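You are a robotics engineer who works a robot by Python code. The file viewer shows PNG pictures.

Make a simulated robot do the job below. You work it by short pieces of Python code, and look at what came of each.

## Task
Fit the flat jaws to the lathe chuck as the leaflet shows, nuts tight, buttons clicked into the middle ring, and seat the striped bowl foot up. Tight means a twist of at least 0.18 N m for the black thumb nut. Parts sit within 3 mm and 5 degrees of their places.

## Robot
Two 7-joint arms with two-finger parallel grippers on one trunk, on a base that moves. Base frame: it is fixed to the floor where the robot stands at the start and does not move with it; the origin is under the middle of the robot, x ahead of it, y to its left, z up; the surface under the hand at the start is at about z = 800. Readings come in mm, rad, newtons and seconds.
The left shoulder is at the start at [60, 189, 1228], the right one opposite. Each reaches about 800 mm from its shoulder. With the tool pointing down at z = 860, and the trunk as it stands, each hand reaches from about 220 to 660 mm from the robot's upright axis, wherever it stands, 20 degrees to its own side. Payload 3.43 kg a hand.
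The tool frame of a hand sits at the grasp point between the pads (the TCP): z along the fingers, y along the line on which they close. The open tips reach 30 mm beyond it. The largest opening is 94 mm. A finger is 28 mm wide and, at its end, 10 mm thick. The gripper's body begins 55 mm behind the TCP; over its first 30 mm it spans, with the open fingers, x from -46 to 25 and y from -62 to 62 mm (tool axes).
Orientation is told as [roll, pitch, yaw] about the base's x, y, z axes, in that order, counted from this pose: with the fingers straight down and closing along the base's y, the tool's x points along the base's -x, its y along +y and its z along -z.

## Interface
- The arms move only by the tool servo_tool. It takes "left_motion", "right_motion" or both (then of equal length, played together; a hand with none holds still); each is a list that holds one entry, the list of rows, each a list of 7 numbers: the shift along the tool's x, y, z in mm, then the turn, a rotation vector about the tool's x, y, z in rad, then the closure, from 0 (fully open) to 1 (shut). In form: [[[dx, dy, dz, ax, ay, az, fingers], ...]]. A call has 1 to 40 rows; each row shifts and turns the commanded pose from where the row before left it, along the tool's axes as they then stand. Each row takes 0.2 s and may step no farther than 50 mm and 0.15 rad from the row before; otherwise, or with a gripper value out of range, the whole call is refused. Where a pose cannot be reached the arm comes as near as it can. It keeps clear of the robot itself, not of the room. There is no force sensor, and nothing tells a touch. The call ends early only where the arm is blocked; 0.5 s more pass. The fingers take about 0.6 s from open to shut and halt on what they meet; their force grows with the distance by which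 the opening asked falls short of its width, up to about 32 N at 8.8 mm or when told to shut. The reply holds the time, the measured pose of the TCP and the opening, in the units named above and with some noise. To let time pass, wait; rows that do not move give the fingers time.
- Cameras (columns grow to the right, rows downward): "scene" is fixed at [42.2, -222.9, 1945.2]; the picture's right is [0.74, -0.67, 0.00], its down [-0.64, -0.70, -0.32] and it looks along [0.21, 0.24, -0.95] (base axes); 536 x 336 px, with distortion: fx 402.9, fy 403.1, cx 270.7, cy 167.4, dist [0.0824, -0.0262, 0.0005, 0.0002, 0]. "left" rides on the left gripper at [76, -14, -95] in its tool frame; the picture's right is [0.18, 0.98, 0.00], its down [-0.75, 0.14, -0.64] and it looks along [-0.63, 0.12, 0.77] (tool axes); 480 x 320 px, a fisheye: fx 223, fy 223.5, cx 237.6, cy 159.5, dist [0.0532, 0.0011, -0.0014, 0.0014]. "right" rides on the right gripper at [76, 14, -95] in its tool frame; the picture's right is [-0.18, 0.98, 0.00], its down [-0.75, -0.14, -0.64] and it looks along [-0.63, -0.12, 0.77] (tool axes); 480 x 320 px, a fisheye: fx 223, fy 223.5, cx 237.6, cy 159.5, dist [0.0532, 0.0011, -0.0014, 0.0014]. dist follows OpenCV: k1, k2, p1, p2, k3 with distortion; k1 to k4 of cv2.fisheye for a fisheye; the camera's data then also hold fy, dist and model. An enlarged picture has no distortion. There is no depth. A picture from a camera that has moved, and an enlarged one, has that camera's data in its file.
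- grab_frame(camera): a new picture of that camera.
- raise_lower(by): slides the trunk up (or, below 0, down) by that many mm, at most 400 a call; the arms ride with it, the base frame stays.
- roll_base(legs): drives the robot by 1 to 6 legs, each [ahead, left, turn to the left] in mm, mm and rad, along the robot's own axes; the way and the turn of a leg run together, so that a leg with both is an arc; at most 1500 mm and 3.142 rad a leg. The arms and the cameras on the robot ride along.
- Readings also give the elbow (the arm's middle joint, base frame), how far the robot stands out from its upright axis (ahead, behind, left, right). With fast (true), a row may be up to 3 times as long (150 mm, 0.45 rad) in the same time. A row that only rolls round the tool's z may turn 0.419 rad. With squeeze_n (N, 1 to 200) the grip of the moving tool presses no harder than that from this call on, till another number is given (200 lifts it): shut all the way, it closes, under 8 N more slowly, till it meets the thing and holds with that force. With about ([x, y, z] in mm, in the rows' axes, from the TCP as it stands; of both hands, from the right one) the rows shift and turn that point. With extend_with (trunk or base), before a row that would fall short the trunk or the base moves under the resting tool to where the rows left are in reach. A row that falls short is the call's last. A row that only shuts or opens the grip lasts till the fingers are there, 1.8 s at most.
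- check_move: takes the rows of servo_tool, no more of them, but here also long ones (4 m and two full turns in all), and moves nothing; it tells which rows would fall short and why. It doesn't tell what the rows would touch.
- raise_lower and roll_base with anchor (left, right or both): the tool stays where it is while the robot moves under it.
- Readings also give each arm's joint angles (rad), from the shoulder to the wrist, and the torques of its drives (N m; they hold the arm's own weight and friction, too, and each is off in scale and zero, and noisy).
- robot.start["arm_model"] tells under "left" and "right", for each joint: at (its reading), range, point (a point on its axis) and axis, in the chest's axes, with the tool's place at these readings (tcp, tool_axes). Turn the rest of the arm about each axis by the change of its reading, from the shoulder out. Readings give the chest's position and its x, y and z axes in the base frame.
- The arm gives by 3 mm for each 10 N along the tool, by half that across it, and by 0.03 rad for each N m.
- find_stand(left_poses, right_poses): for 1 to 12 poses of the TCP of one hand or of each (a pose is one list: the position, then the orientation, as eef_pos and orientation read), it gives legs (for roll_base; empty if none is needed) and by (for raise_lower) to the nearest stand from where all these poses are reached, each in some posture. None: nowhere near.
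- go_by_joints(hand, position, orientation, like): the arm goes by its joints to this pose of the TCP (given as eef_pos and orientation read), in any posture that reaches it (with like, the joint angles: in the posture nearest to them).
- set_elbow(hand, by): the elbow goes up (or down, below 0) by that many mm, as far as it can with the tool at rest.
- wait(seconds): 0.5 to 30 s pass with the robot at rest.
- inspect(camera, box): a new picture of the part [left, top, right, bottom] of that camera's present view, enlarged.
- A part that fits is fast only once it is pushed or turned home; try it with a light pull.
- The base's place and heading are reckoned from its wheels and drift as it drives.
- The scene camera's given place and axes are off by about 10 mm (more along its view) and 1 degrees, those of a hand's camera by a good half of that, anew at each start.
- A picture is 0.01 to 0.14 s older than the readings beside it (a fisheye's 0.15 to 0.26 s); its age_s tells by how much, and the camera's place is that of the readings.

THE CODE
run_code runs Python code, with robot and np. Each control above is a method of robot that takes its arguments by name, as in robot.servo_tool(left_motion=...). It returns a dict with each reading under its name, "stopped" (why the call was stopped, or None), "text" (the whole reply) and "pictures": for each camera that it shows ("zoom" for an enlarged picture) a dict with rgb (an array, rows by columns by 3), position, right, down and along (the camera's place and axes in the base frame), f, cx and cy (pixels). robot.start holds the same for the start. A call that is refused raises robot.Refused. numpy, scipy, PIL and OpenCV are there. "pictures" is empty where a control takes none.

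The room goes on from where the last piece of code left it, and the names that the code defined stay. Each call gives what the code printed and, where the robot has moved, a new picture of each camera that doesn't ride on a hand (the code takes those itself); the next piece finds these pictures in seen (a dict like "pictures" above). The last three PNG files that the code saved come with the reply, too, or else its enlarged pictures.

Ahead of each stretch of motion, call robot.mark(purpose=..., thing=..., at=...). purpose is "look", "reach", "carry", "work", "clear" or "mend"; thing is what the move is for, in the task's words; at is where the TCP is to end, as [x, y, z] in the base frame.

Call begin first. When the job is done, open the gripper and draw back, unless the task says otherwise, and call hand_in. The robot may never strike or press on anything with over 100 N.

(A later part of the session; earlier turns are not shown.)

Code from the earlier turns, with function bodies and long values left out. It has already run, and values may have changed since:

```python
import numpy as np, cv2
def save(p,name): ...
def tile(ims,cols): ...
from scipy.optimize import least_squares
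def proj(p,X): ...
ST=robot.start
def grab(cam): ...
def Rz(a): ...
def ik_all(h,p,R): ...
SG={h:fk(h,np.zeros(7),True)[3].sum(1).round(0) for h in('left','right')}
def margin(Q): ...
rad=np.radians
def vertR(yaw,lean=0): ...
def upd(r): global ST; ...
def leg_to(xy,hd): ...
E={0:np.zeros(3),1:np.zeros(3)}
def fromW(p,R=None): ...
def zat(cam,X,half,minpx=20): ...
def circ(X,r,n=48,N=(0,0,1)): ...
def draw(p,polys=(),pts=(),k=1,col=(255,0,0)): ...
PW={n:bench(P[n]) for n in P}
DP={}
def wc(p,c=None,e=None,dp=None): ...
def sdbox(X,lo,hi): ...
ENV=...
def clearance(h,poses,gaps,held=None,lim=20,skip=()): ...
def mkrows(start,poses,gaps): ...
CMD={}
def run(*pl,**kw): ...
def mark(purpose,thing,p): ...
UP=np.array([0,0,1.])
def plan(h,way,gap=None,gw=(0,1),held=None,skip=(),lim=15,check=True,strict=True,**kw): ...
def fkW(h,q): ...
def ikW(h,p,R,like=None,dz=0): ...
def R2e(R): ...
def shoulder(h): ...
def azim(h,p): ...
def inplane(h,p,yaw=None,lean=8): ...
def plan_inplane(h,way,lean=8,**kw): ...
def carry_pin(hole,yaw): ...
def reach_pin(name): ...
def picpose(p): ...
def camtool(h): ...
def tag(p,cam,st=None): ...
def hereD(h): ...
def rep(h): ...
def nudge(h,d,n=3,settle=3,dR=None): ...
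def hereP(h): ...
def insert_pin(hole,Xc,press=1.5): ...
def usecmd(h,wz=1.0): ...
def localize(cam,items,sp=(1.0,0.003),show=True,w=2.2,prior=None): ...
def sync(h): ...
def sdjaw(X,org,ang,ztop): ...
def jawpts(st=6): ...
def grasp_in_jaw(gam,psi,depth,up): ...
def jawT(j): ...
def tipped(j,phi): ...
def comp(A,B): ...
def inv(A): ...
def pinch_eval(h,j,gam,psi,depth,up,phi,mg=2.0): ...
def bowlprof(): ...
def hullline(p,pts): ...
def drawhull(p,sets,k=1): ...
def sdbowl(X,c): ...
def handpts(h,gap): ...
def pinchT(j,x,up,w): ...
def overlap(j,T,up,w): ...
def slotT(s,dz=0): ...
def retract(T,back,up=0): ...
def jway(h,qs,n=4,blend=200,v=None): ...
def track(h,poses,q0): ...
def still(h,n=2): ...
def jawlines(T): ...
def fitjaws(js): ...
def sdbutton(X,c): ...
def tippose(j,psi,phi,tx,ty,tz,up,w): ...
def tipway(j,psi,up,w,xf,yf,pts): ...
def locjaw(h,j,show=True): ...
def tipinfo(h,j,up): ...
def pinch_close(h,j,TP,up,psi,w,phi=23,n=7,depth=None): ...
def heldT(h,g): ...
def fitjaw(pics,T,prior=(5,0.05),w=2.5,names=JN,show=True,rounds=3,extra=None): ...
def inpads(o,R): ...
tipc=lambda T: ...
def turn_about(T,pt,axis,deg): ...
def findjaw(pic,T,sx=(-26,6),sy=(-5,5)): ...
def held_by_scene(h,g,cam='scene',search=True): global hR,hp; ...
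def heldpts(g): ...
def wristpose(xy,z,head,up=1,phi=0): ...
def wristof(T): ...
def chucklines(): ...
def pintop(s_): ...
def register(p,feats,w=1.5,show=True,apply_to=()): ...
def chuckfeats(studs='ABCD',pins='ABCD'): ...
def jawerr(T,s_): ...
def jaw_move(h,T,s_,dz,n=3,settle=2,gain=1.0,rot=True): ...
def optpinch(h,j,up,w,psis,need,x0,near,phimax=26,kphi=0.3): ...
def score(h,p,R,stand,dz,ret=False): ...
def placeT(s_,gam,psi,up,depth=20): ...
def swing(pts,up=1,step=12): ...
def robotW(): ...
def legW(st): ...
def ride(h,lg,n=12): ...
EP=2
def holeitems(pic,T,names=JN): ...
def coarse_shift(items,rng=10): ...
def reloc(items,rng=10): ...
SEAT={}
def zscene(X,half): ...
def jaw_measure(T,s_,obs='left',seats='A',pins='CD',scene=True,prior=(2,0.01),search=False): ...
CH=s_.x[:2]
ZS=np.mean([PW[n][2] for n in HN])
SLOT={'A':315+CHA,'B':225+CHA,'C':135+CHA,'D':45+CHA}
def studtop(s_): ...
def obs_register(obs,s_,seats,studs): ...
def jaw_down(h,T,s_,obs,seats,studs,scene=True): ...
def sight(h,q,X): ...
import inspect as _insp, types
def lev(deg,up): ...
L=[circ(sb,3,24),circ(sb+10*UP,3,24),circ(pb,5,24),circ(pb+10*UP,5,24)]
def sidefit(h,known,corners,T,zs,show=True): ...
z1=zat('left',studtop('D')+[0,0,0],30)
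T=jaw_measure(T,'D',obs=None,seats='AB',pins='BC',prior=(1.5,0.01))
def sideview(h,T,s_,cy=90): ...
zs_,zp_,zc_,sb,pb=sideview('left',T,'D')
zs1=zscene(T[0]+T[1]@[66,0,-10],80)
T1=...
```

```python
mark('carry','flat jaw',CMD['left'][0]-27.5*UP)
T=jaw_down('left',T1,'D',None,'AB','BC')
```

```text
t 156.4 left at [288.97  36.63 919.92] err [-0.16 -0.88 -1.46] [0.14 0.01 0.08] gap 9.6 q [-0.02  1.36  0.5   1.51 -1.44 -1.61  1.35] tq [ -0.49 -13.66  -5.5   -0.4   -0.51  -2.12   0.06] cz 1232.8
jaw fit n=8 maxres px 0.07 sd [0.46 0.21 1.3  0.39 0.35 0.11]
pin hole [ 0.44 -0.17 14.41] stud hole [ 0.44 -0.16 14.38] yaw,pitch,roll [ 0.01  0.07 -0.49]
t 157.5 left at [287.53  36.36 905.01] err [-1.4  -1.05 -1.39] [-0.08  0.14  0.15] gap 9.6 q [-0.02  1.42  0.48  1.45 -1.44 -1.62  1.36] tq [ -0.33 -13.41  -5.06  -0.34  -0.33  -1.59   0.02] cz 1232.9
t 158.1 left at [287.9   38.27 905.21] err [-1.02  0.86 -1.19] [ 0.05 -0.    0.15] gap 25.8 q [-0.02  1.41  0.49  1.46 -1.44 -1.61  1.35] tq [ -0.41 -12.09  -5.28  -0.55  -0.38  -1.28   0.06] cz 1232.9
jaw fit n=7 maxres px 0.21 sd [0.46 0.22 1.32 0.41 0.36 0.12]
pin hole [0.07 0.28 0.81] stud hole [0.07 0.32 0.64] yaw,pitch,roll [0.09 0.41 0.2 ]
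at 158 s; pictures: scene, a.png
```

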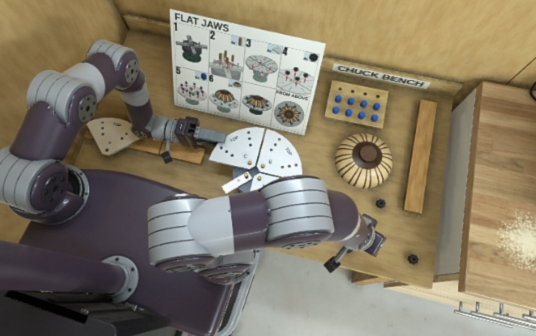

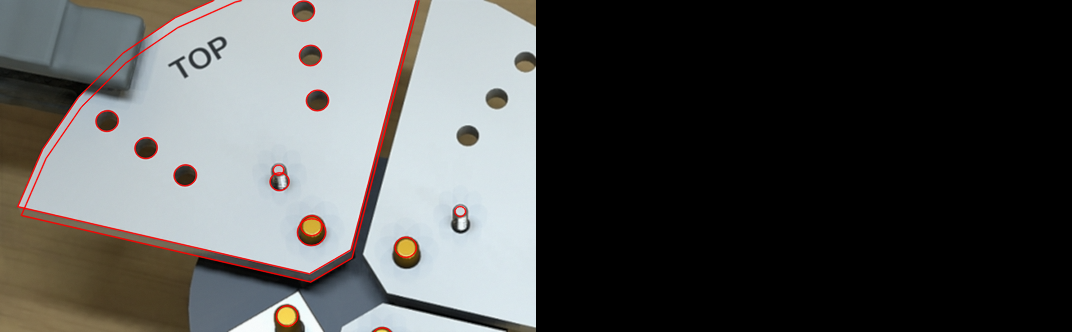

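```python
SEAT['D']=(slotT('D')[0]+np.r_[(T[0]-slotT('D')[0])[:2]*0.3,0],slotT('D')[1])
ENV['jawD']=lambda X:sdjaw(X,np.r_[CH,ZS+10][:2],rad(SLOT['D']),ZS+10)
print(SLOT, ENV['jawD'](np.array([[280,-30,915.]])),ENV['jawA'](np.array([[280,-150,915.]])))
print(ST['text'])
print([ (j['range']) for j in robot.start['arm_model']['right']['joints']] if 'joints' in robot.start['arm_model']['right'] else robot.start['arm_model']['right'])
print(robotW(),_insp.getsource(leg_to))
```

```text
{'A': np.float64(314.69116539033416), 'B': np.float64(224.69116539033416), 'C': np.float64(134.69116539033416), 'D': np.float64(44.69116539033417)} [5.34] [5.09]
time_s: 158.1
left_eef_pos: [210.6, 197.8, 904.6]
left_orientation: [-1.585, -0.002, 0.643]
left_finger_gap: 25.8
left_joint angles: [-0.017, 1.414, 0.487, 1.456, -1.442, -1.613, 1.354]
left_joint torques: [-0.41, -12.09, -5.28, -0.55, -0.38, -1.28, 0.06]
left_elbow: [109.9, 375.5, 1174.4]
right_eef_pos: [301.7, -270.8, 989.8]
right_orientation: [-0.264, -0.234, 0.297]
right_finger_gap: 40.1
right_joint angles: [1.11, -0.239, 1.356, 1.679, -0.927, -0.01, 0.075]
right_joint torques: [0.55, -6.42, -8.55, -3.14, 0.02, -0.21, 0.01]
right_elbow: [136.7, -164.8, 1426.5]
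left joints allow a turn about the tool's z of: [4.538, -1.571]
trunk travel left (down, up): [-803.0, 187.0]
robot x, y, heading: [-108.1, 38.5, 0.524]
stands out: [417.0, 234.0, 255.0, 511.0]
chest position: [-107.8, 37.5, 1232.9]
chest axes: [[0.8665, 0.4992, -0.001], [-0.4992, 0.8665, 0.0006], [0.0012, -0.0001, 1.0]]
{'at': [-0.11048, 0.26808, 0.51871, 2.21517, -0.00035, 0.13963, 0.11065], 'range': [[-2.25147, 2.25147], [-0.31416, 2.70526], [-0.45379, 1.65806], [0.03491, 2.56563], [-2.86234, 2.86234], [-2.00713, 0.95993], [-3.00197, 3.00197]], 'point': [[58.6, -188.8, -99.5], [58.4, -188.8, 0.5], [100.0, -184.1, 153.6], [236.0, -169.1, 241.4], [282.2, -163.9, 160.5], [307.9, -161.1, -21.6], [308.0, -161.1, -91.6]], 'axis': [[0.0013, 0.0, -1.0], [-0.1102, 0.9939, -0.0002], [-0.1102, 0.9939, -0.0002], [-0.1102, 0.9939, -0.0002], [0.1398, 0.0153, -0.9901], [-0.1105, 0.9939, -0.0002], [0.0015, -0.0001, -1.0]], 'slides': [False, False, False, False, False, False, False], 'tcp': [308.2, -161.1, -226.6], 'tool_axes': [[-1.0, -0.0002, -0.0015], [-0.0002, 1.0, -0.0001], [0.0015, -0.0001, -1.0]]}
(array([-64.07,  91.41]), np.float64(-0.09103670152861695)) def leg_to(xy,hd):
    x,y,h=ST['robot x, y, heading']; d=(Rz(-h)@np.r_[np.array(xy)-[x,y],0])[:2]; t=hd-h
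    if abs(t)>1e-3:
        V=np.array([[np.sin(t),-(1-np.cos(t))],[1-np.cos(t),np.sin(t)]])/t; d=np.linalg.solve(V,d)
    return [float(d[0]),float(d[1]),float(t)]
at 158 s; pictures: none, as the robot has not moved
```

```python
ENV['jawD']=lambda X:sdjaw(X,CH,SLOT['D'],ZS+10)
print(jawT('L1'))
res=[]
for up in(1,-1):
  for psi,ty in[(-45,-5),(-35,10),(-25,23),(-10,25),(0,0)]:
    w=60; x=[psi,18,0,112,ty,11]; Tp=pinchT('L1',x,up,w); gam=np.degrees(np.arctan2(ty+17*np.sin(rad(psi)),112+17*np.cos(rad(psi))))
    g=grasp_in_jaw(gam,psi,15,up); Tl=comp((jawT('L1')[0]+70*UP,jawT('L1')[1]),g); Tc=comp(slotT('C',10),g)
    out=[]
    for a in(-110,-70,-30,10):
      for s in(-200,-140,-100,-60,-20,30,90):
        for hd in(-30,-15,0,15):
            m=min(score('left',*T_,(a,s,hd),5) for T_ in(Tp,Tl,Tc)); out.append((round(m,2),a,s,hd))
    out.sort(reverse=True); print(up,psi,round(gam),clearance('left',[Tp,Tl,Tc],[60,10,26],lim=12,skip=('L1','battL')),out[:5])
```

```text
(array([181.77, 354.23, 830.26]), array([[ 1.  ,  0.01,  0.  ],
       [-0.01,  1.  , -0.  ],
       [-0.  ,  0.  ,  1.  ]]))
1 -45 -8 {('finger', 'table'): (2.6, 0), ('wrist', 'leaflet'): (-29.0, 1), ('finger', 'chuck'): (9.5, 2)} [(np.float64(0.32), -30, -60, -15), (np.float64(0.32), -70, -20, -30), (np.float64(0.31), 10, -60, 0), (np.float64(0.31), 10, -100, 0), (np.float64(0.26), -30, -20, -15)]
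1 -35 0 {('finger', 'table'): (2.6, 0), ('wrist', 'leaflet'): (-22.5, 1), ('finger', 'chuck'): (9.2, 2)} [(np.float64(0.2), 10, -60, -15), (np.float64(0.19), 10, -100, 0), (np.float64(0.19), -70, -20, -30), (np.float64(0.17), -30, -60, -15), (np.float64(0.14), 10, -60, 0)]
1 -25 7 {('finger', 'table'): (2.6, 0), ('finger', 'chuck'): (9.1, 2)} [(np.float64(0.06), -30, -60, -15), (np.float64(0.02), -30, -100, -15), (np.float64(0.01), 10, -60, 0), (np.float64(0.01), 10, -100, 0), (np.float64(-0.02), 10, -140, -15)]
1 -10 10 {('finger', 'table'): (2.6, 0), ('finger', 'chuck'): (10.5, 2)} [(np.float64(-0.41), -30, 30, -30), (np.float64(-0.45), 10, 30, -15), (np.float64(-0.53), 10, 30, 0), (np.float64(-0.53), -70, 30, -30), (np.float64(-0.6), -30, 30, -15)]
1 0 0 {('finger', 'table'): (2.6, 0)} [(np.float64(-0.37), 10, 30, 0), (np.float64(-0.48), -30, 30, -15), (np.float64(-0.5), -30, 30, -30), (np.float64(-0.58), 10, 30, -15), (np.float64(-0.59), 10, 90, -30)]
-1 -45 -8 {('finger', 'table'): (2.6, 0), ('wrist', 'leaflet'): (-29.0, 1), ('finger', 'chuck'): (9.5, 2)} [(np.float64(0.32), -30, -60, -15), (np.float64(0.32), -70, -20, -30), (np.float64(0.31), 10, -60, 0), (np.float64(0.31), 10, -100, 0), (np.float64(0.26), -30, -20, -15)]
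-1 -35 0 {('finger', 'table'): (2.6, 0), ('wrist', 'leaflet'): (-22.5, 1), ('finger', 'chuck'): (9.2, 2)} [(np.float64(0.2), 10, -60, -15), (np.float64(0.19), 10, -100, 0), (np.float64(0.19), -70, -20, -30), (np.float64(0.17), -30, -60, -15), (np.float64(0.14), 10, -60, 0)]
-1 -25 7 {('finger', 'table'): (2.6, 0), ('finger', 'chuck'): (9.1, 2)} [(np.float64(0.06), -30, -60, -15), (np.float64(0.02), -30, -100, -15), (np.float64(0.01), 10, -60, 0), (np.float64(0.01), 10, -100, 0), (np.float64(-0.02), 10, -140, -15)]
-1 -10 10 {('finger', 'table'): (2.6, 0), ('cam', 'wall'): (-15.7, 0), ('finger', 'chuck'): (10.5, 2)} [(np.float64(-0.41), -30, 30, -30), (np.float64(-0.45), 10, 30, -15), (np.float64(-0.53), 10, 30, 0), (np.float64(-0.53), -70, 30, -30), (np.float64(-0.6), -30, 30, -15)]
-1 0 0 {('finger', 'table'): (2.6, 0), ('cam', 'wall'): (-7.2, 0)} [(np.float64(-0.37), 10, 30, 0), (np.float64(-0.48), -30, 30, -15), (np.float64(-0.5), -30, 30, -30), (np.float64(-0.58), 10, 30, -15), (np.float64(-0.59), 10, 90, -30)]
at 158 s; pictures: none, as the robot has not moved
```

```python
import itertools,time
t0=time.time()
for psi,ty in[(-28,20),(-25,23)]:
    up=1;w=60; x=[psi,18,0,111,ty,11]; Tp=pinchT('L1',x,up,w); gam=np.degrees(np.arctan2(ty+17*np.sin(rad(psi)),112+17*np.cos(rad(psi))))
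    g=grasp_in_jaw(gam,psi,15,up); Tc=comp(slotT('C',10),g)
    pt=tipc(Tp); ax=np.cross(Tp[1][:,2],UP); ax/=np.linalg.norm(ax); T2=turn_about(Tp,pt,ax,10); T2=(T2[0]+[0,0,22],T2[1])
    print(psi,clearance('left',[Tp,T2,Tc],[60,10,26],lim=20,skip=('L1','battL')))
    for dz in(-80,-40,5):
        out=[]
        for a,s,hd in itertools.product((-90,-70,-50,-30,-10),(-160,-130,-100,-70,-40),(-30,-20,-10,0)):
            m=[score('left',*T_,(a,s,hd),dz) for T_ in(Tp,T2,Tc)]; out.append((float(round(min(m),2)),a,s,hd,np.round(m,2).tolist()))
        out.sort(reverse=True); print(dz,out[:6])
print(time.time()-t0)
```

```text
-28 {('finger', 'table'): (2.6, 0), ('body', 'table'): (17.7, 0), ('wrist', 'leaflet'): (5.8, 1), ('finger', 'chuck'): (9.1, 2)}
-80 [(0.21, -10, -130, 0, [0.43, 0.24, 0.21]), (0.21, -50, -130, -10, [0.39, 0.21, 0.23]), (0.18, -50, -160, -10, [0.37, 0.18, 0.18]), (0.18, -70, -100, -20, [0.43, 0.24, 0.18]), (0.17, -30, -130, 0, [0.35, 0.17, 0.22]), (0.17, -90, -100, -20, [0.36, 0.17, 0.24])]
-40 [(0.24, -10, -100, 0, [0.43, 0.24, 0.24]), (0.23, -70, -70, -20, [0.43, 0.24, 0.23]), (0.22, -10, -100, -10, [0.52, 0.32, 0.22]), (0.21, -10, -130, 0, [0.41, 0.22, 0.21]), (0.2, -50, -70, -20, [0.48, 0.31, 0.2]), (0.2, -50, -100, -10, [0.39, 0.2, 0.31])]
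5 [(0.21, -50, -70, -20, [0.46, 0.27, 0.21]), (0.19, -10, -70, -10, [0.5, 0.3, 0.19]), (0.19, -10, -100, -10, [0.49, 0.28, 0.19]), (0.18, -70, -70, -20, [0.38, 0.18, 0.23]), (0.17, -10, -100, 0, [0.38, 0.17, 0.24]), (0.17, -30, -70, -10, [0.45, 0.23, 0.17])]
-25 {('finger', 'table'): (2.6, 0), ('body', 'table'): (17.7, 0), ('wrist', 'leaflet'): (19.5, 1), ('finger', 'chuck'): (9.1, 2)}
-80 [(0.16, -10, -130, 0, [0.37, 0.19, 0.16]), (0.15, -10, -130, -10, [0.46, 0.29, 0.15]), (0.15, -50, -130, -10, [0.33, 0.15, 0.21]), (0.13, -30, -130, -10, [0.41, 0.22, 0.13]), (0.13, -50, -160, -10, [0.31, 0.13, 0.17]), (0.12, -10, -160, 0, [0.35, 0.17, 0.12])]
-40 [(0.21, -10, -100, -10, [0.48, 0.29, 0.21]), (0.2, -30, -100, -10, [0.41, 0.22, 0.2]), (0.18, -10, -100, 0, [0.39, 0.18, 0.18]), (0.18, -70, -70, -20, [0.4, 0.18, 0.18]), (0.15, -50, -100, -20, [0.42, 0.24, 0.15]), (0.15, -70, -100, -20, [0.36, 0.17, 0.15])]
5 [(0.19, -10, -100, -10, [0.44, 0.25, 0.19]), (0.15, -50, -100, -20, [0.38, 0.16, 0.15]), (0.14, -30, -70, -10, [0.4, 0.17, 0.14]), (0.13, -30, -100, -10, [0.36, 0.13, 0.2]), (0.12, -10, -70, -10, [0.47, 0.27, 0.12]), (0.1, -50, -70, -20, [0.43, 0.21, 0.1])]
1.7919669151306152
at 158 s; pictures: none, as the robot has not moved
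```

```python
def l1poses(psi,ty,up,phi=18):
    w=60; x=[psi,phi,0,111,ty,11]; Tp=pinchT('L1',x,up,w); gam=np.degrees(np.arctan2(ty+17*np.sin(rad(psi)),112+17*np.cos(rad(psi))))
    g=grasp_in_jaw(gam,psi,15,up); Tc=comp(slotT('C',10),g)
    pt=tipc(Tp); ax=np.cross(Tp[1][:,2],UP); ax/=np.linalg.norm(ax); T2=turn_about(Tp,pt,ax,10); T2=(T2[0]+[0,0,22],T2[1]); return Tp,T2,Tc,g
for up in(1,-1):
  for st in[(-50,-70,-20),(-10,-100,-10),(-70,-100,-15)]:
    Tp,T2,Tc,g=l1poses(-28,20,up)
    print(up,st,np.round(wristof(Tp)),np.round(wristof(Tc)))
    for T_ in(Tp,T2,Tc): m,q=score('left',*T_,st,5,ret=True); print('  ',round(m,2),q)
```

```text
1 (-50, -70, -20) [152. 482. 272. 912.] [-73.  57. 202. 915.]
   0.46 [ 0.77  1.68  0.16  0.85  2.29 -1.55 -1.93]
   0.27 [ 0.75  1.91 -0.15  0.9   2.24 -1.74 -1.95]
   0.21 [2.03 1.71 0.23 2.04 0.27 0.75 1.37]
1 (-10, -100, -10) [152. 482. 272. 912.] [-73.  57. 202. 915.]
   0.49 [ 0.63  1.69  0.1   0.93  2.26 -1.51 -1.91]
   0.28 [ 0.61  1.77  0.14  0.75  2.21 -1.73 -1.96]
   0.19 [1.93 1.74 0.12 2.08 0.16 0.77 1.46]
1 (-70, -100, -15) [152. 482. 272. 912.] [-73.  57. 202. 915.]
   0.3 [ 0.69  1.96 -0.11  0.6   2.27 -1.7  -2.11]
   -1 None
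   0.31 [ 1.67  1.7   0.17  2.04 -2.55 -0.9  -1.97]
-1 (-50, -70, -20) [152. 482. 272. 912.] [-73.  57. 202. 915.]
   0.46 [ 0.77  1.68  0.16  0.85  2.29 -1.55  1.22]
   0.27 [ 0.75  1.91 -0.15  0.9   2.24 -1.74  1.19]
   0.21 [ 2.03  1.71  0.23  2.04  0.27  0.75 -1.77]
-1 (-10, -100, -10) [152. 482. 272. 912.] [-73.  57. 202. 915.]
   0.49 [ 0.63  1.69  0.1   0.93  2.26 -1.51  1.23]
   0.28 [ 0.61  1.77  0.14  0.75  2.21 -1.73  1.18]
   0.19 [ 1.93  1.74  0.12  2.08  0.16  0.77 -1.68]
-1 (-70, -100, -15) [152. 482. 272. 912.] [-73.  57. 202. 915.]
   0.3 [ 0.69  1.96 -0.11  0.6   2.27 -1.7   1.03]
   -1 None
   0.31 [ 1.67  1.7   0.17  2.04 -2.55 -0.9   1.17]
at 158 s; pictures: none, as the robot has not moved
```

```python
def score2(h,p,R,stand,dz,ret=False):
    a,s,hd=stand; M=Rz(-rad(hd)); pc=M@(p-np.array([a,s,1228+dz])); Rc=M@R
    Q=ik_all(h,pc,Rc); Q=Q[Q[:,5]<0] if len(Q) else Q
    if not len(Q): return (-1,None) if ret else -1
    m=margin(Q); Wp=pc-205*Rc[:,2]
    b=Q[:,1:4].sum(1); az=Q[:,0]*SG[h][0]; fd=np.stack([np.sin(b)*np.cos(az),np.sin(b)*np.sin(az),np.cos(b)],1)
    for t in(0,90,180):
        X=Wp-t*fd; m=np.minimum(m,(sdbox(X,[-130,-260,-205],[150,260,-90])-55)/100)
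    m=np.minimum(m,(sdbox(Wp[None],[-250,-170,-900],[-70,170,0])[0]-60)/100)
    rr=np.hypot(Wp[0]-58,abs(Wp[1])-189 if Wp[1]*(1 if h=='left' else -1)>0 else 400); m=np.minimum(m,(rr-70)/150)
    k=m.argmax(); return (m[k],Q[k]) if ret else m[k]
for psi,ty in[(-28,20),(-24,23)]:
  Tp,T2,Tc,g=l1poses(psi,ty,1)
  pt=tipc(Tp); ax=np.cross(Tp[1][:,2],UP); ax/=np.linalg.norm(ax)
  T2=turn_about(Tp,pt,ax,5); T2=(T2[0]+[0,0,20],T2[1]); T3=turn_about(Tp,pt,ax,10); T3=(T3[0]+[-40,-5,50],T3[1])
  for dz in(-60,-30,5):
    out=[]
    for a,s,hd in itertools.product((-90,-70,-50,-30,-10),(-200,-170,-140,-110,-80,-50),(-40,-30,-20,-10,0)):
        m=[score2('left',*T_,(a,s,hd),dz) for T_ in(Tp,T2,T3,Tc)]; out.append((float(round(min(m),2)),a,s,hd,np.round(m,2).tolist()))
    out.sort(reverse=True); print(psi,dz,out[:5])
```

```text
-28 -60 [(0.27, -50, -110, -10, [0.4, 0.31, 0.35, 0.27]), (0.26, -30, -140, 0, [0.34, 0.26, 0.29, 0.33]), (0.26, -90, -110, -20, [0.34, 0.26, 0.29, 0.32]), (0.24, -70, -110, -10, [0.32, 0.24, 0.28, 0.29]), (0.23, -30, -170, 0, [0.3, 0.23, 0.28, 0.25])]
-28 -30 [(0.28, -50, -110, -10, [0.38, 0.29, 0.33, 0.28]), (0.26, -30, -110, 0, [0.34, 0.26, 0.31, 0.38]), (0.26, -90, -80, -20, [0.34, 0.26, 0.32, 0.38]), (0.25, -50, -80, -10, [0.4, 0.31, 0.35, 0.25]), (0.23, -10, -110, 0, [0.41, 0.33, 0.36, 0.23])]
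-28 5 [(0.25, -50, -80, -10, [0.35, 0.27, 0.33, 0.25]), (0.23, -10, -110, 0, [0.37, 0.29, 0.34, 0.23]), (0.23, -50, -110, -10, [0.33, 0.23, 0.31, 0.27]), (0.21, -70, -80, -20, [0.38, 0.29, 0.34, 0.21]), (0.19, -90, -50, -20, [0.31, 0.21, 0.3, 0.19])]
-24 -60 [(0.19, -50, -140, -10, [0.29, 0.21, 0.27, 0.19]), (0.18, -50, -110, -10, [0.33, 0.23, 0.29, 0.18]), (0.17, -30, -140, 0, [0.25, 0.17, 0.23, 0.3]), (0.17, -90, -110, -20, [0.27, 0.17, 0.24, 0.29]), (0.15, -70, -110, -10, [0.25, 0.15, 0.22, 0.21])]
-24 -30 [(0.21, -50, -110, -10, [0.31, 0.21, 0.27, 0.23]), (0.19, -50, -80, -10, [0.33, 0.23, 0.29, 0.19]), (0.17, -30, -110, 0, [0.27, 0.17, 0.26, 0.3]), (0.17, -90, -80, -20, [0.27, 0.17, 0.26, 0.31]), (0.15, -50, -140, -10, [0.25, 0.15, 0.25, 0.19])]
-24 5 [(0.18, -50, -80, -10, [0.28, 0.18, 0.27, 0.19]), (0.14, -10, -110, 0, [0.3, 0.2, 0.28, 0.14]), (0.12, -70, -80, -20, [0.3, 0.2, 0.29, 0.12]), (0.1, -10, -80, 0, [0.33, 0.24, 0.31, 0.1]), (0.09, -30, -80, 0, [0.22, 0.09, 0.24, 0.11])]
at 158 s; pictures: none, as the robot has not moved
```

```python
for k in(0.3,0.5,0.15):
    x1=optpinch('left','L1',1,60,(-29,-26),[2.2,2.2,2.0,6,12],[-27,18,0,111,20,11],['leaflet','wall'],kphi=k)
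S3=(-50,-90,-10); lg=legW(S3); print(lg)
print(clearance('right',ride('right',lg),40,lim=60))
```

```text
L1 1 60 x [-26.   14.   -0.6 110.4  19.1  11.1] gam 4.1 overlap [13.2 22.4 29.3] cons [-0.   0.   0.1  6.9  0.8 52.7]
L1 1 60 x [-26.   14.   -0.6 110.4  19.1  11.1] gam 4.1 overlap [13.2 22.4 29.3] cons [ 0.  -0.   0.1  6.9  0.8 52.7]
L1 1 60 x [-26.   14.   -0.6 110.4  19.1  11.1] gam 4.1 overlap [13.2 22.4 29.3] cons [-0.   0.   0.1  6.9  0.8 52.7]
[37.97359545126277, -177.9982183468306, -0.083496223670816]
{}
at 158 s; pictures: none, as the robot has not moved
```

```python
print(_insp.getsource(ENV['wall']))
for up in(1,-1):
    x1=optpinch('left','L1',up,60,(-29,-26),[2.2,2.2,2.0,6,12],[-27,18,0,111,20,11],['leaflet','wall'],kphi=0.3)
    P_=[tippose('L1',-26,ph,x,y,z,up,60) for x,y,z,ph in[(140,22,40,24),(137,22,19,18),(123,21,13,15.5),(110.4,19.1,11.1,14)]]
    for T_ in P_: print(up,np.round(wristof(T_)),clearance('left',[T_],60,lim=35,skip=('table','battL')),[round(score2('left',*T_,st,5),2) for st in[(-50,-90,-10),(-40,-90,-10),(-45,-100,-10),(-30,-100,-5)]])
g=grasp_in_jaw(4,-26,17,-1); Tc=comp(slotT('C',10),g)
print([round(score2('left',*Tc,st,5),2) for st in[(-50,-90,-10),(-40,-90,-10),(-45,-100,-10),(-30,-100,-5)]],np.round(wristof(Tc)))
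```

```text
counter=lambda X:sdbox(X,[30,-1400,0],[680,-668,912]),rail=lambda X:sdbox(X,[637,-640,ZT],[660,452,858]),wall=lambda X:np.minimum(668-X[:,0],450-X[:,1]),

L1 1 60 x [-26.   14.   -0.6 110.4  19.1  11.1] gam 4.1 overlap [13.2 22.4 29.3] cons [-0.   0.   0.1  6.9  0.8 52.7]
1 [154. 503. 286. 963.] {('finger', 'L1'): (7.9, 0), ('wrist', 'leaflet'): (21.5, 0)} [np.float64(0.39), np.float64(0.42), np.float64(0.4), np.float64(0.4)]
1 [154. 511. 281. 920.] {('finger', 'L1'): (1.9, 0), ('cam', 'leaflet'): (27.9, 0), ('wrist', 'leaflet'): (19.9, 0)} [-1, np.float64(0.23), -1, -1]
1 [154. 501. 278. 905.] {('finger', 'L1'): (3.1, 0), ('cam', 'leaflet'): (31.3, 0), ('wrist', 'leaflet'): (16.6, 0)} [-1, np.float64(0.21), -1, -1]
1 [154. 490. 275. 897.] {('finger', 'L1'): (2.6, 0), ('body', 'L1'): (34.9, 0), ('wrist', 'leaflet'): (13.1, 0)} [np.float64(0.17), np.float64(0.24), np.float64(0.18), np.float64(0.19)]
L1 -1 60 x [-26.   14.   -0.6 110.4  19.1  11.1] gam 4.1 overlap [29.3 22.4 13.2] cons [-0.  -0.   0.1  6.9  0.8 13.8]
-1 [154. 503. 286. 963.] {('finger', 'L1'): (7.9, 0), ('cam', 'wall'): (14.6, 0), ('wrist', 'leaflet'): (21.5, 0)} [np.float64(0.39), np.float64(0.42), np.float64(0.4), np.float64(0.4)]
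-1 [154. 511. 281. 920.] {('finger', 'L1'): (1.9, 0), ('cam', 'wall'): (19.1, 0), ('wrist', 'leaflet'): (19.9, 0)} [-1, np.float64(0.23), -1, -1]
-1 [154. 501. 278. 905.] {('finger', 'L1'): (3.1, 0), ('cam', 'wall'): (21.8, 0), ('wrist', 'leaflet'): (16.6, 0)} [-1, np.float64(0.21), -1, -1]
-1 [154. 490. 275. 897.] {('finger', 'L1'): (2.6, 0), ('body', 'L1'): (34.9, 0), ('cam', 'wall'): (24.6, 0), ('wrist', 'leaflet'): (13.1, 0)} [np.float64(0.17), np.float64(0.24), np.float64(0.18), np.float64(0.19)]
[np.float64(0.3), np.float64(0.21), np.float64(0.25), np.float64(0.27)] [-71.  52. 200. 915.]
at 158 s; pictures: none, as the robot has not moved
```

```python
up=-1
P_=[tippose('L1',-26,ph,x,y,z,up,60) for x,y,z,ph in[(140,22,40,24),(137,22,19,19),(123,21,13,16),(110.4,19.1,11.1,14.5)]]
Tp=P_[-1]; pt=tipc(Tp); ax=np.cross(Tp[1][:,2],UP); ax/=np.linalg.norm(ax)
T2=turn_about(Tp,pt,ax,4); T2=(T2[0]+[0,0,15],T2[1]); T3=turn_about(Tp,pt,ax,8); T3=(T3[0]+[-40,-5,45],T3[1])
Tc32=comp(slotT('C',32),g); Tc0=comp(slotT('C',0),g); Tr=retract(Tc0,35)
out=[]
for a,s,hd in itertools.product(range(-60,1,10),range(-120,-49,10),(-20,-15,-10,-5,0)):
    m=[score2('left',*T_,(a,s,hd),5) for T_ in(P_[1],Tp,T2,T3,Tc32,Tc0)]
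    if min(m)>0.1:
        mr=min(score2('left',*T_,(a+da,s+ds,hd),5) for T_,da,ds in[(P_[1],-6,-4),(T2,-6,-4),(Tc0,6,0),(Tc32,6,0)])
        out.append((float(round(min(m),2)),float(round(mr,2)),a,s,hd,np.round(m,2).tolist(),float(round(score2('left',*Tr,(a,s,hd),5),2))))
out.sort(key=lambda o:-o[1]); print(*out[:12],sep='\n')
for T_ in(P_[1],Tp,T2,T3,Tc32,Tc0): print(score2('left',*T_,out[0][2:5],5,True))
```

```text
(0.15, 0.14, -60, -60, -15, [0.27, 0.25, 0.18, 0.29, 0.15, 0.15], 0.13)
(0.2, 0.14, -40, -80, -10, [0.28, 0.26, 0.2, 0.3, 0.21, 0.21], 0.07)
(0.14, 0.14, -10, -80, 0, [0.29, 0.27, 0.18, 0.31, 0.14, 0.14], 0.1)
(0.16, 0.13, -40, -70, -10, [0.3, 0.28, 0.21, 0.32, 0.16, 0.16], 0.08)
(0.19, 0.13, -10, -90, 0, [0.28, 0.26, 0.19, 0.3, 0.21, 0.21], 0.09)
(0.18, 0.12, -40, -90, -10, [0.27, 0.25, 0.18, 0.3, 0.21, 0.21], 0.07)
(0.16, 0.12, -30, -80, -5, [0.25, 0.25, 0.16, 0.29, 0.18, 0.18], 0.13)
(0.12, 0.11, -30, -70, -5, [0.26, 0.27, 0.18, 0.29, 0.12, 0.12], 0.14)
(0.18, 0.11, -10, -100, 0, [0.26, 0.24, 0.18, 0.28, 0.23, 0.23], 0.08)
(0.17, 0.1, -60, -70, -15, [0.25, 0.23, 0.17, 0.3, 0.22, 0.22], 0.12)
(0.1, 0.1, -50, -60, -10, [0.24, 0.24, 0.15, 0.28, 0.1, 0.1], 0.2)
(0.16, 0.09, -20, -100, -5, [0.29, 0.27, 0.21, 0.31, 0.16, 0.16], 0.03)
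(np.float64(0.2693886266114649), array([ 0.62,  1.89, -0.06,  0.61,  2.37, -1.74,  1.08]))
(np.float64(0.2497921644640384), array([ 0.62,  1.87,  0.06,  0.58,  2.34, -1.76,  1.12]))
(np.float64(0.18476762606756525), array([ 0.62,  1.96, -0.11,  0.66,  2.31, -1.82,  1.11]))
(np.float64(0.2901848852111608), array([ 0.64,  1.68,  0.1 ,  0.98,  2.3 , -1.72,  1.29]))
(np.float64(0.15381461181382955), array([ 1.76,  0.99,  1.4 ,  1.34, -2.67, -1.03,  1.31]))
(np.float64(0.15381461181382955), array([ 1.76,  1.08,  1.48,  1.1 , -2.69, -1.09,  1.35]))
at 158 s; pictures: none, as the robot has not moved
```

```python
def at_stand(st,dz,T):
    c,hd=robotW(); M=Rz(hd-rad(st[2])); cz=ST['chest position'][2]-1228
    p=np.r_[c,0]+M@(T[0]-np.r_[st[0],st[1],0])+(cz-dz)*UP; return p,M@T[1]
def fs(h,st,dz,Ts):
    L=[]
    for T in Ts:
        p,R=fromW(*at_stand(st,dz,T)); L.append([float(v) for v in p]+[float(v) for v in R2e(R)])
    r=robot.find_stand(**{h+'_poses':L}); return r
r=fs('right',(-40,-80,-10),75,[(studtop('C')+[0,0,22],vertR(rad(y))) for y in range(0,360,45)]); print({k:v for k,v in r.items() if k in('legs','by')},r['text'][:400])
```

```text
{'legs': [], 'by': 0.0} legs: []
by: 0.0
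at 158 s; pictures: scene
```

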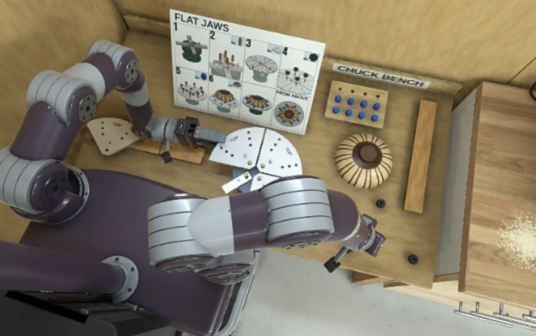

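```python
for st in[(-20,-80,-10),(-40,-80,-10),(-80,-100,-10)]:
  for dz in(5,45,85):
    o=[]
    for k in'BC':
        r=fs('right',st,dz,[(studtop(k)+[0,0,20],vertR(rad(y))) for y in range(0,360,30)]); o.append((k,np.round(r['legs'],2).tolist(),r['by']))
    r=fs('right',st,dz,[(PW['nut1']+[0,0,17],vertR(rad(y))) for y in (-30,0,30)]); o.append(('n1',np.round(r['legs'],2).tolist(),r['by']))
    print(st,dz,o)
for st in[(-40,-80,-10),(-30,-60,-12)]:
    r=fs('left',st,5,[P_[1],Tp,T2,T3]); print(st,r['legs'],r['by']); r=fs('left',st,5,[Tc32,Tc0,Tr]); print(st,r['legs'],r['by'])
r=fs('left',(-80,-100,-10),5,[Tc32,Tc0,Tr]); print(r['legs'],r['by'],[score2('left',*T_,(-80,-100,-10),5,True) for T_ in(Tc32,Tc0,Tr)])
```

```text
(-20, -80, -10) 5 [('B', [], 100.0), ('C', [], 100.0), ('n1', [], 0.0)]
(-20, -80, -10) 45 [('B', [], 0.0), ('C', [], 0.0), ('n1', [], 0.0)]
(-20, -80, -10) 85 [('B', [], 0.0), ('C', [], 0.0), ('n1', [], 0.0)]
(-40, -80, -10) 5 [('B', [], -100.0), ('C', [], -100.0), ('n1', [], 0.0)]
(-40, -80, -10) 45 [('B', [], 0.0), ('C', [], 0.0), ('n1', [], 0.0)]
(-40, -80, -10) 85 [('B', [], 0.0), ('C', [], 0.0), ('n1', [], 0.0)]
(-80, -100, -10) 5 [('B', [], -100.0), ('C', [[0.0, 0.0, 0.26]], 0.0), ('n1', [], 0.0)]
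(-80, -100, -10) 45 [('B', [], 0.0), ('C', [[0.0, 75.0, 0.0]], 0.0), ('n1', [], 0.0)]
(-80, -100, -10) 85 [('B', [], 0.0), ('C', [[0.0, 75.0, 0.0]], 0.0), ('n1', [], 0.0)]
(-40, -80, -10) [[75.0, 75.0, 0.0]] -100.0
(-40, -80, -10) [] 0.0
(-30, -60, -12) [[75.0, 0.0, 0.0]] -100.0
(-30, -60, -12) [] 0.0
[] 0.0 [(np.float64(0.4086284980650849), array([ 1.42,  1.02,  1.24,  1.41, -2.42, -1.16,  1.23])), (np.float64(0.4086284980650849), array([ 1.42,  1.19,  1.16,  1.32, -2.42, -1.16,  1.23])), (np.float64(0.3480405670763358), array([ 1.55,  1.66,  0.21,  1.93, -2.51, -1.01,  1.2 ]))]
at 158 s; pictures: scene
```

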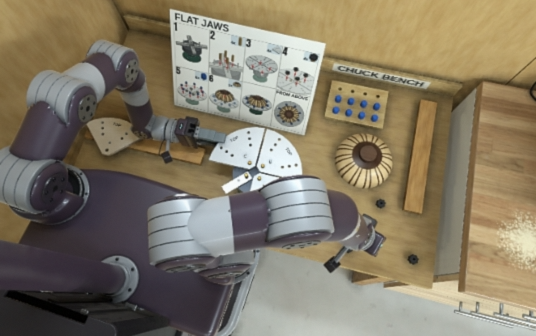

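```python
for st in[(-40,-80,-10),(-30,-60,-12),(-10,-60,-10),(0,-40,-20),(10,-80,-30)]:
  for dz in(5,-60):
    o=[]
    for T_ in(P_[0],P_[1],Tp,T2,T3):
        r=fs('left',st,dz,[T_]); o.append(('ok' if not r['legs'] and not r['by'] else 'NO',float(round(score2('left',*T_,st,dz),2))))
    print(st,dz,o)
```

```text
(-40, -80, -10) 5 [('NO', 0.44), ('NO', 0.28), ('NO', 0.26), ('NO', 0.2), ('NO', 0.3)]
(-40, -80, -10) -60 [('NO', 0.46), ('NO', 0.35), ('NO', 0.36), ('NO', 0.27), ('NO', 0.32)]
(-30, -60, -12) 5 [('NO', 0.47), ('NO', 0.37), ('NO', 0.35), ('NO', 0.28), ('NO', 0.36)]
(-30, -60, -12) -60 [('NO', 0.47), ('NO', 0.42), ('NO', 0.4), ('NO', 0.33), ('NO', 0.39)]
(-10, -60, -10) 5 [('NO', 0.48), ('NO', 0.42), ('NO', 0.4), ('NO', 0.33), ('NO', 0.41)]
(-10, -60, -10) -60 [('NO', 0.48), ('NO', 0.47), ('NO', 0.45), ('NO', 0.38), ('ok', 0.41)]
(0, -40, -20) 5 [('NO', 0.52), ('NO', 0.52), ('NO', 0.53), ('NO', 0.46), ('NO', 0.51)]
(0, -40, -20) -60 [('ok', 0.52), ('NO', 0.53), ('NO', 0.55), ('NO', 0.48), ('ok', 0.51)]
(10, -80, -30) 5 [('NO', 0.68), ('NO', 0.6), ('NO', 0.56), ('NO', 0.49), ('NO', 0.5)]
(10, -80, -30) -60 [('ok', 0.68), ('NO', 0.62), ('NO', 0.58), ('NO', 0.51), ('ok', 0.52)]
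at 158 s; pictures: scene
```

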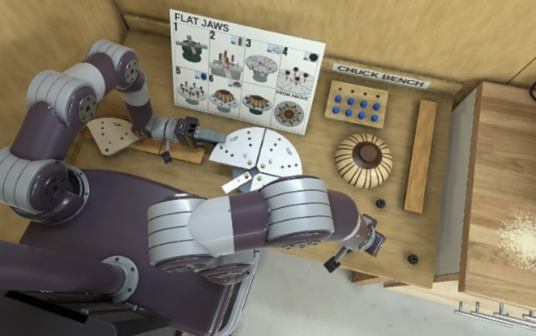

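```python
c,hd=robotW()
L=[]
for T_ in(P_[0],P_[1],Tp,T2,T3):
    p,R=fromW(*T_); L.append([float(v) for v in p]+[float(v) for v in R2e(R)])
r=robot.find_stand(left_poses=L); print(r['text'])
for st in[(-30,-60,-12)]:
    Ts=[at_stand(st,5,T_) for T_ in(P_[0],P_[1],Tp,T2,T3)]
    print([np.round(T_[0]) for T_ in Ts]); print(ikW('left',*Ts[2])[::25])
    for T_ in Ts[:3]:
        rows=mkrows(CMD['left'],[T_],40); print(robot.check_move(left_motion=[rows])['text'])
```

```text
legs: [[75.0, 0.0, 0.0]]
by: -100.0
[array([248., 560., 880.]), array([248., 559., 857.]), array([225., 552., 848.]), array([226., 552., 861.]), array([187., 542., 889.])]
[[ 0.58  1.71  0.64  0.07  2.31 -1.83  1.04]]
left hand would fall short: row 1 (row 1: joint 5 at its end (1 is at the shoulder); short by 257.0 mm and 0.96 rad; another posture of the arm reaches the last pose; with extend_with the robot looks for a place from which the rows are in reach)
left hand would fall short: row 1 (row 1: joint 5, 6 at its end (1 is at the shoulder); short by 252.0 mm and 0.925 rad; another posture of the arm reaches the last pose; with extend_with the robot looks for a place from which the rows are in reach)
left hand would fall short: row 1 (row 1: joint 5 at its end (1 is at the shoulder); short by 254.0 mm and 0.942 rad; another posture of the arm reaches the last pose; with extend_with the robot looks for a place from which the rows are in reach)
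at 158 s; pictures: scene
```

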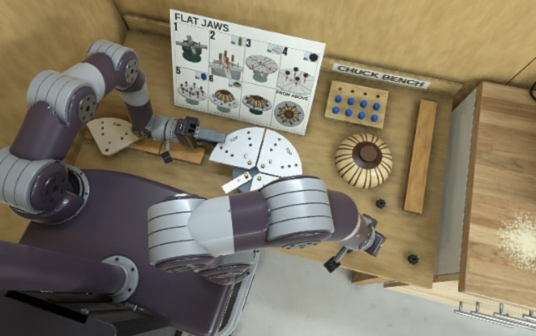

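```python
S3=(-40,-80,-10); up=1
P_=[tippose('L1',-26,ph,x,y,z,up,60) for x,y,z,ph in[(140,22,40,24),(137,22,19,19),(123,21,13,16),(110.4,19.1,11.1,14.5)]]
print(score2('left',*P_[0],S3,5,True))
H0=CMD['left']; Ta=retract(H0,28); Tb=retract(H0,40,25); 
q0=np.array(ST['left_joint angles']); qb=ikW('left',*Tb,like=q0); print(qb)
qm=np.array([0.20,0.75,0.62,1.72,-0.1,-0.42,0.1]); Tm=fkW('left',qm); print(Tm[0],Tm[1][:,2],wristof(Tm))
way=[(*Ta,12,90),(*Tb,25)]+jway('left',[qb,qm],n=5)+[(*Tm,0)]
pl=plan('left',way,gap=50,gw=(2,6),lim=25,strict=False)
print(np.array([p for p,R in pl['poses']]).round(0)); print(track('left',pl['poses'],q0)[::2].round(2))
```

```text
(np.float64(0.43866156095734765), array([ 0.57,  1.63,  0.07,  0.84,  2.38, -1.57, -2.01]))
[ 0.13  1.28  0.58  1.49 -1.58 -1.58  1.36]
[421.83 309.23 896.46] [ 0.45  0.01 -0.89] [np.float64(1.0732694613352105), np.float64(328.67493753099365), np.float64(307.4869311304326), np.float64(1079.0723288175327)]
left 19 rows; clearance {('finger', 'jawD'): (6.2, 0), ('finger', 'leaflet'): (-4.0, 10)}
[[289.  46. 906.]
 [288.  63. 909.]
 [291.  77. 927.]
 [308.  83. 923.]
 [325.  88. 916.]
 [343.  95. 910.]
 [359. 103. 904.]
 [376. 114. 899.]
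 [392. 128. 894.]
 [406. 143. 890.]
 [419. 160. 887.]
 [430. 180. 885.]
 [438. 201. 883.]
 [443. 224. 884.]
 [443. 248. 885.]
 [439. 271. 888.]
 [431. 292. 892.]
 [424. 305. 895.]
 [422. 309. 896.]]
[[ 0.01  1.41  0.49  1.45 -1.47 -1.61  1.36]
 [ 0.13  1.29  0.56  1.5  -1.57 -1.57  1.34]
 [ 0.15  1.3   0.43  1.63 -1.44 -1.45  1.2 ]
 [ 0.15  1.32  0.28  1.75 -1.27 -1.34  1.04]
 [ 0.16  1.38  0.04  1.92 -1.09 -1.23  0.87]
 [ 0.17  1.29  0.11  1.92 -0.9  -1.1   0.73]
 [ 0.17  1.08  0.38  1.79 -0.71 -0.93  0.59]
 [ 0.18  0.92  0.54  1.72 -0.5  -0.73  0.43]
 [ 0.19  0.77  0.64  1.69 -0.25 -0.51  0.23]
 [ 0.2   0.79  0.55  1.77 -0.1  -0.44  0.1 ]]
at 158 s; pictures: scene
```

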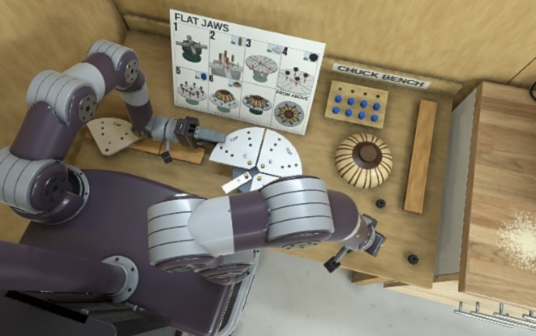

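```python
pm=np.array([300,240,1000.]); Rm=inplane('left',pm,yaw=azim('left',pm)+rad(0),lean=20)
Q=ikW('left',pm,Rm); Q=Q[Q[:,5]<0]; print(Q[::max(1,len(Q)//8)].round(2))
qm=Q[np.abs(Q[:,5]+0.42).argmin()].copy(); qm[4]=-0.15; qm[6]=0.1; Tm=fkW('left',qm); print(qm,Tm[0],wristof(Tm))
way=[(*Ta,12,90),(*Tb,25)]+jway('left',[qb,qm],n=5)+[(*Tm,0)]
pl=plan('left',way,gap=50,gw=(2,6),lim=25,strict=False)
print(np.array([p for p,R in pl['poses']]).round(0)[::2]); print(track('left',pl['poses'],q0)[::2].round(2))
```

```text
[[-0.02 -0.26  1.26  1.86 -0.01 -0.07  0.01]
 [-0.02 -0.19  1.19  1.9  -0.   -0.11  0.01]
 [-0.02 -0.13  1.12  1.95 -0.   -0.14  0.  ]
 [-0.02 -0.07  1.04  2.   -0.   -0.18  0.  ]
 [-0.02 -0.01  0.96  2.05 -0.   -0.21  0.  ]
 [-0.02  0.06  0.88  2.1  -0.   -0.25  0.  ]
 [-0.02  0.13  0.79  2.16 -0.   -0.28  0.  ]
 [-0.02  0.2   0.7   2.21 -0.   -0.32  0.  ]
 [-0.02  0.27  0.59  2.28 -0.   -0.35  0.  ]
 [-0.02  0.35  0.48  2.35 -0.   -0.38  0.  ]
 [-0.02  0.44  0.34  2.43 -0.   -0.42  0.  ]
 [-0.02  0.56  0.16  2.53 -0.   -0.45  0.  ]]
[-0.02  0.44  0.34  2.43 -0.15 -0.42  0.1 ] [ 297.71  227.83 1000.3 ] [np.float64(-16.65934755970516), np.float64(230.14471268888468), np.float64(248.0454167435585), np.float64(1192.787967327331)]
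left 18 rows; clearance {('finger', 'jawD'): (6.2, 0)}
[[289.  47. 906.]
 [291.  77. 929.]
 [320.  80. 931.]
 [347.  88. 933.]
 [367. 104. 937.]
 [377. 129. 946.]
 [372. 160. 959.]
 [344. 196. 979.]
 [303. 224. 998.]]
[[ 0.01  1.41  0.49  1.45 -1.47 -1.61  1.36]
 [ 0.12  1.28  0.56  1.5  -1.57 -1.57  1.34]
 [ 0.12  1.22  0.46  1.67 -1.42 -1.43  1.19]
 [ 0.1   1.16  0.35  1.83 -1.25 -1.31  1.03]
 [ 0.08  1.12  0.21  2.02 -1.06 -1.17  0.86]
 [ 0.06  1.13 -0.03  2.26 -0.85 -1.04  0.67]
 [ 0.03  0.92  0.09  2.31 -0.63 -0.86  0.5 ]
 [ 0.01  0.61  0.35  2.29 -0.41 -0.63  0.33]
 [-0.02  0.45  0.36  2.4  -0.19 -0.44  0.14]]
at 158 s; pictures: scene
```

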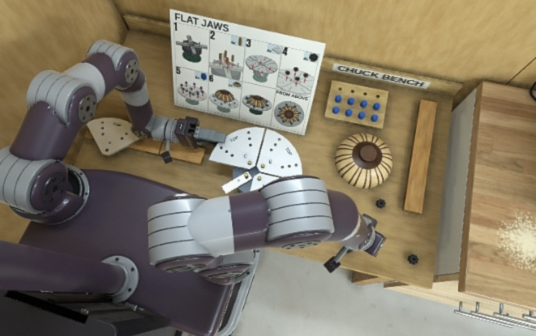

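```python
mark('clear','flat jaw',Tm[0]); run(pl)
lg=legW(S3); print(lg)
print(clearance('left',ride('left',lg),50,lim=60),clearance('right',ride('right',lg),40,lim=60))
print(ride('left',lg)[-1][0],ride('right',lg)[-1][0])
zs1=zscene(np.r_[CH,910],140); save(draw(zs1,sum([jawlines(SEAT[k]) for k in'ABD'],[])),'a.png')
```

```text
t 163.1 left at [ 295.38  226.79 1000.4 ] err [-2.34 -1.04  0.1 ] [0.11 0.06 0.29] gap 49.9 q [-0.03  0.24  0.63  2.27 -0.17 -0.35  0.13] tq [ 0.12 -7.87 -6.46 -2.14 -0.2  -0.44 -0.04] cz 1234.2
[46.564111554718735, -166.75903389036355, -0.083496223670816]
{('finger', 'jawD'): (58.9, 11)} {}
[ 329.49   24.93 1000.4 ] [  76.08 -580.27  991.47]
at 163 s; pictures: scene, a.png
```

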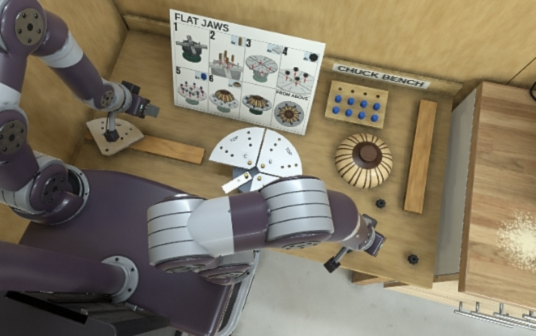

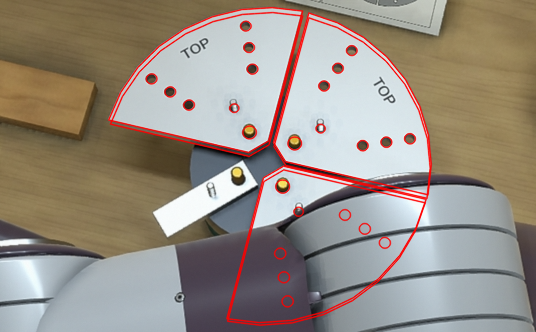

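```python
mark('reach','flat jaw',ride('left',lg)[-1][0])
r=upd(robot.roll_base(legs=[lg])); print(r['text'][:200]); print(robotW())
EP+=1;E[EP]=E[EP-1].copy();CMD.clear()
zl1=zat('left',SEAT['D'][0]+SEAT['D'][1]@[80,0,0],50); zl2=zat('left',SEAT['A'][0]+SEAT['A'][1]@[80,0,0],50); zl3=zat('left',SEAT['B'][0]+SEAT['B'][1]@[80,0,0],50)
save(tile([draw(z,sum([jawlines(SEAT[k]) for k in'ABD'],[])) for z in(zl1,zl2,zl3)],3),'a.png'); save(tile([grab('left')['rgb'],grab('right')['rgb']],2),'b.png')
```

```text
time_s: 164.9
left_eef_pos: [250.3, 216.9, 1000.6]
left_orientation: [-0.043, -0.347, 0.386]
left_finger_gap: 49.9
left_joint angles: [-0.024, 0.243, 0.632, 2.265, -0.168, -0.349, 0.127]
left_joint to
(array([-39.81, -75.47]), np.float64(-0.17303670152861697))
at 165 s; pictures: scene, a.png, b.png
```

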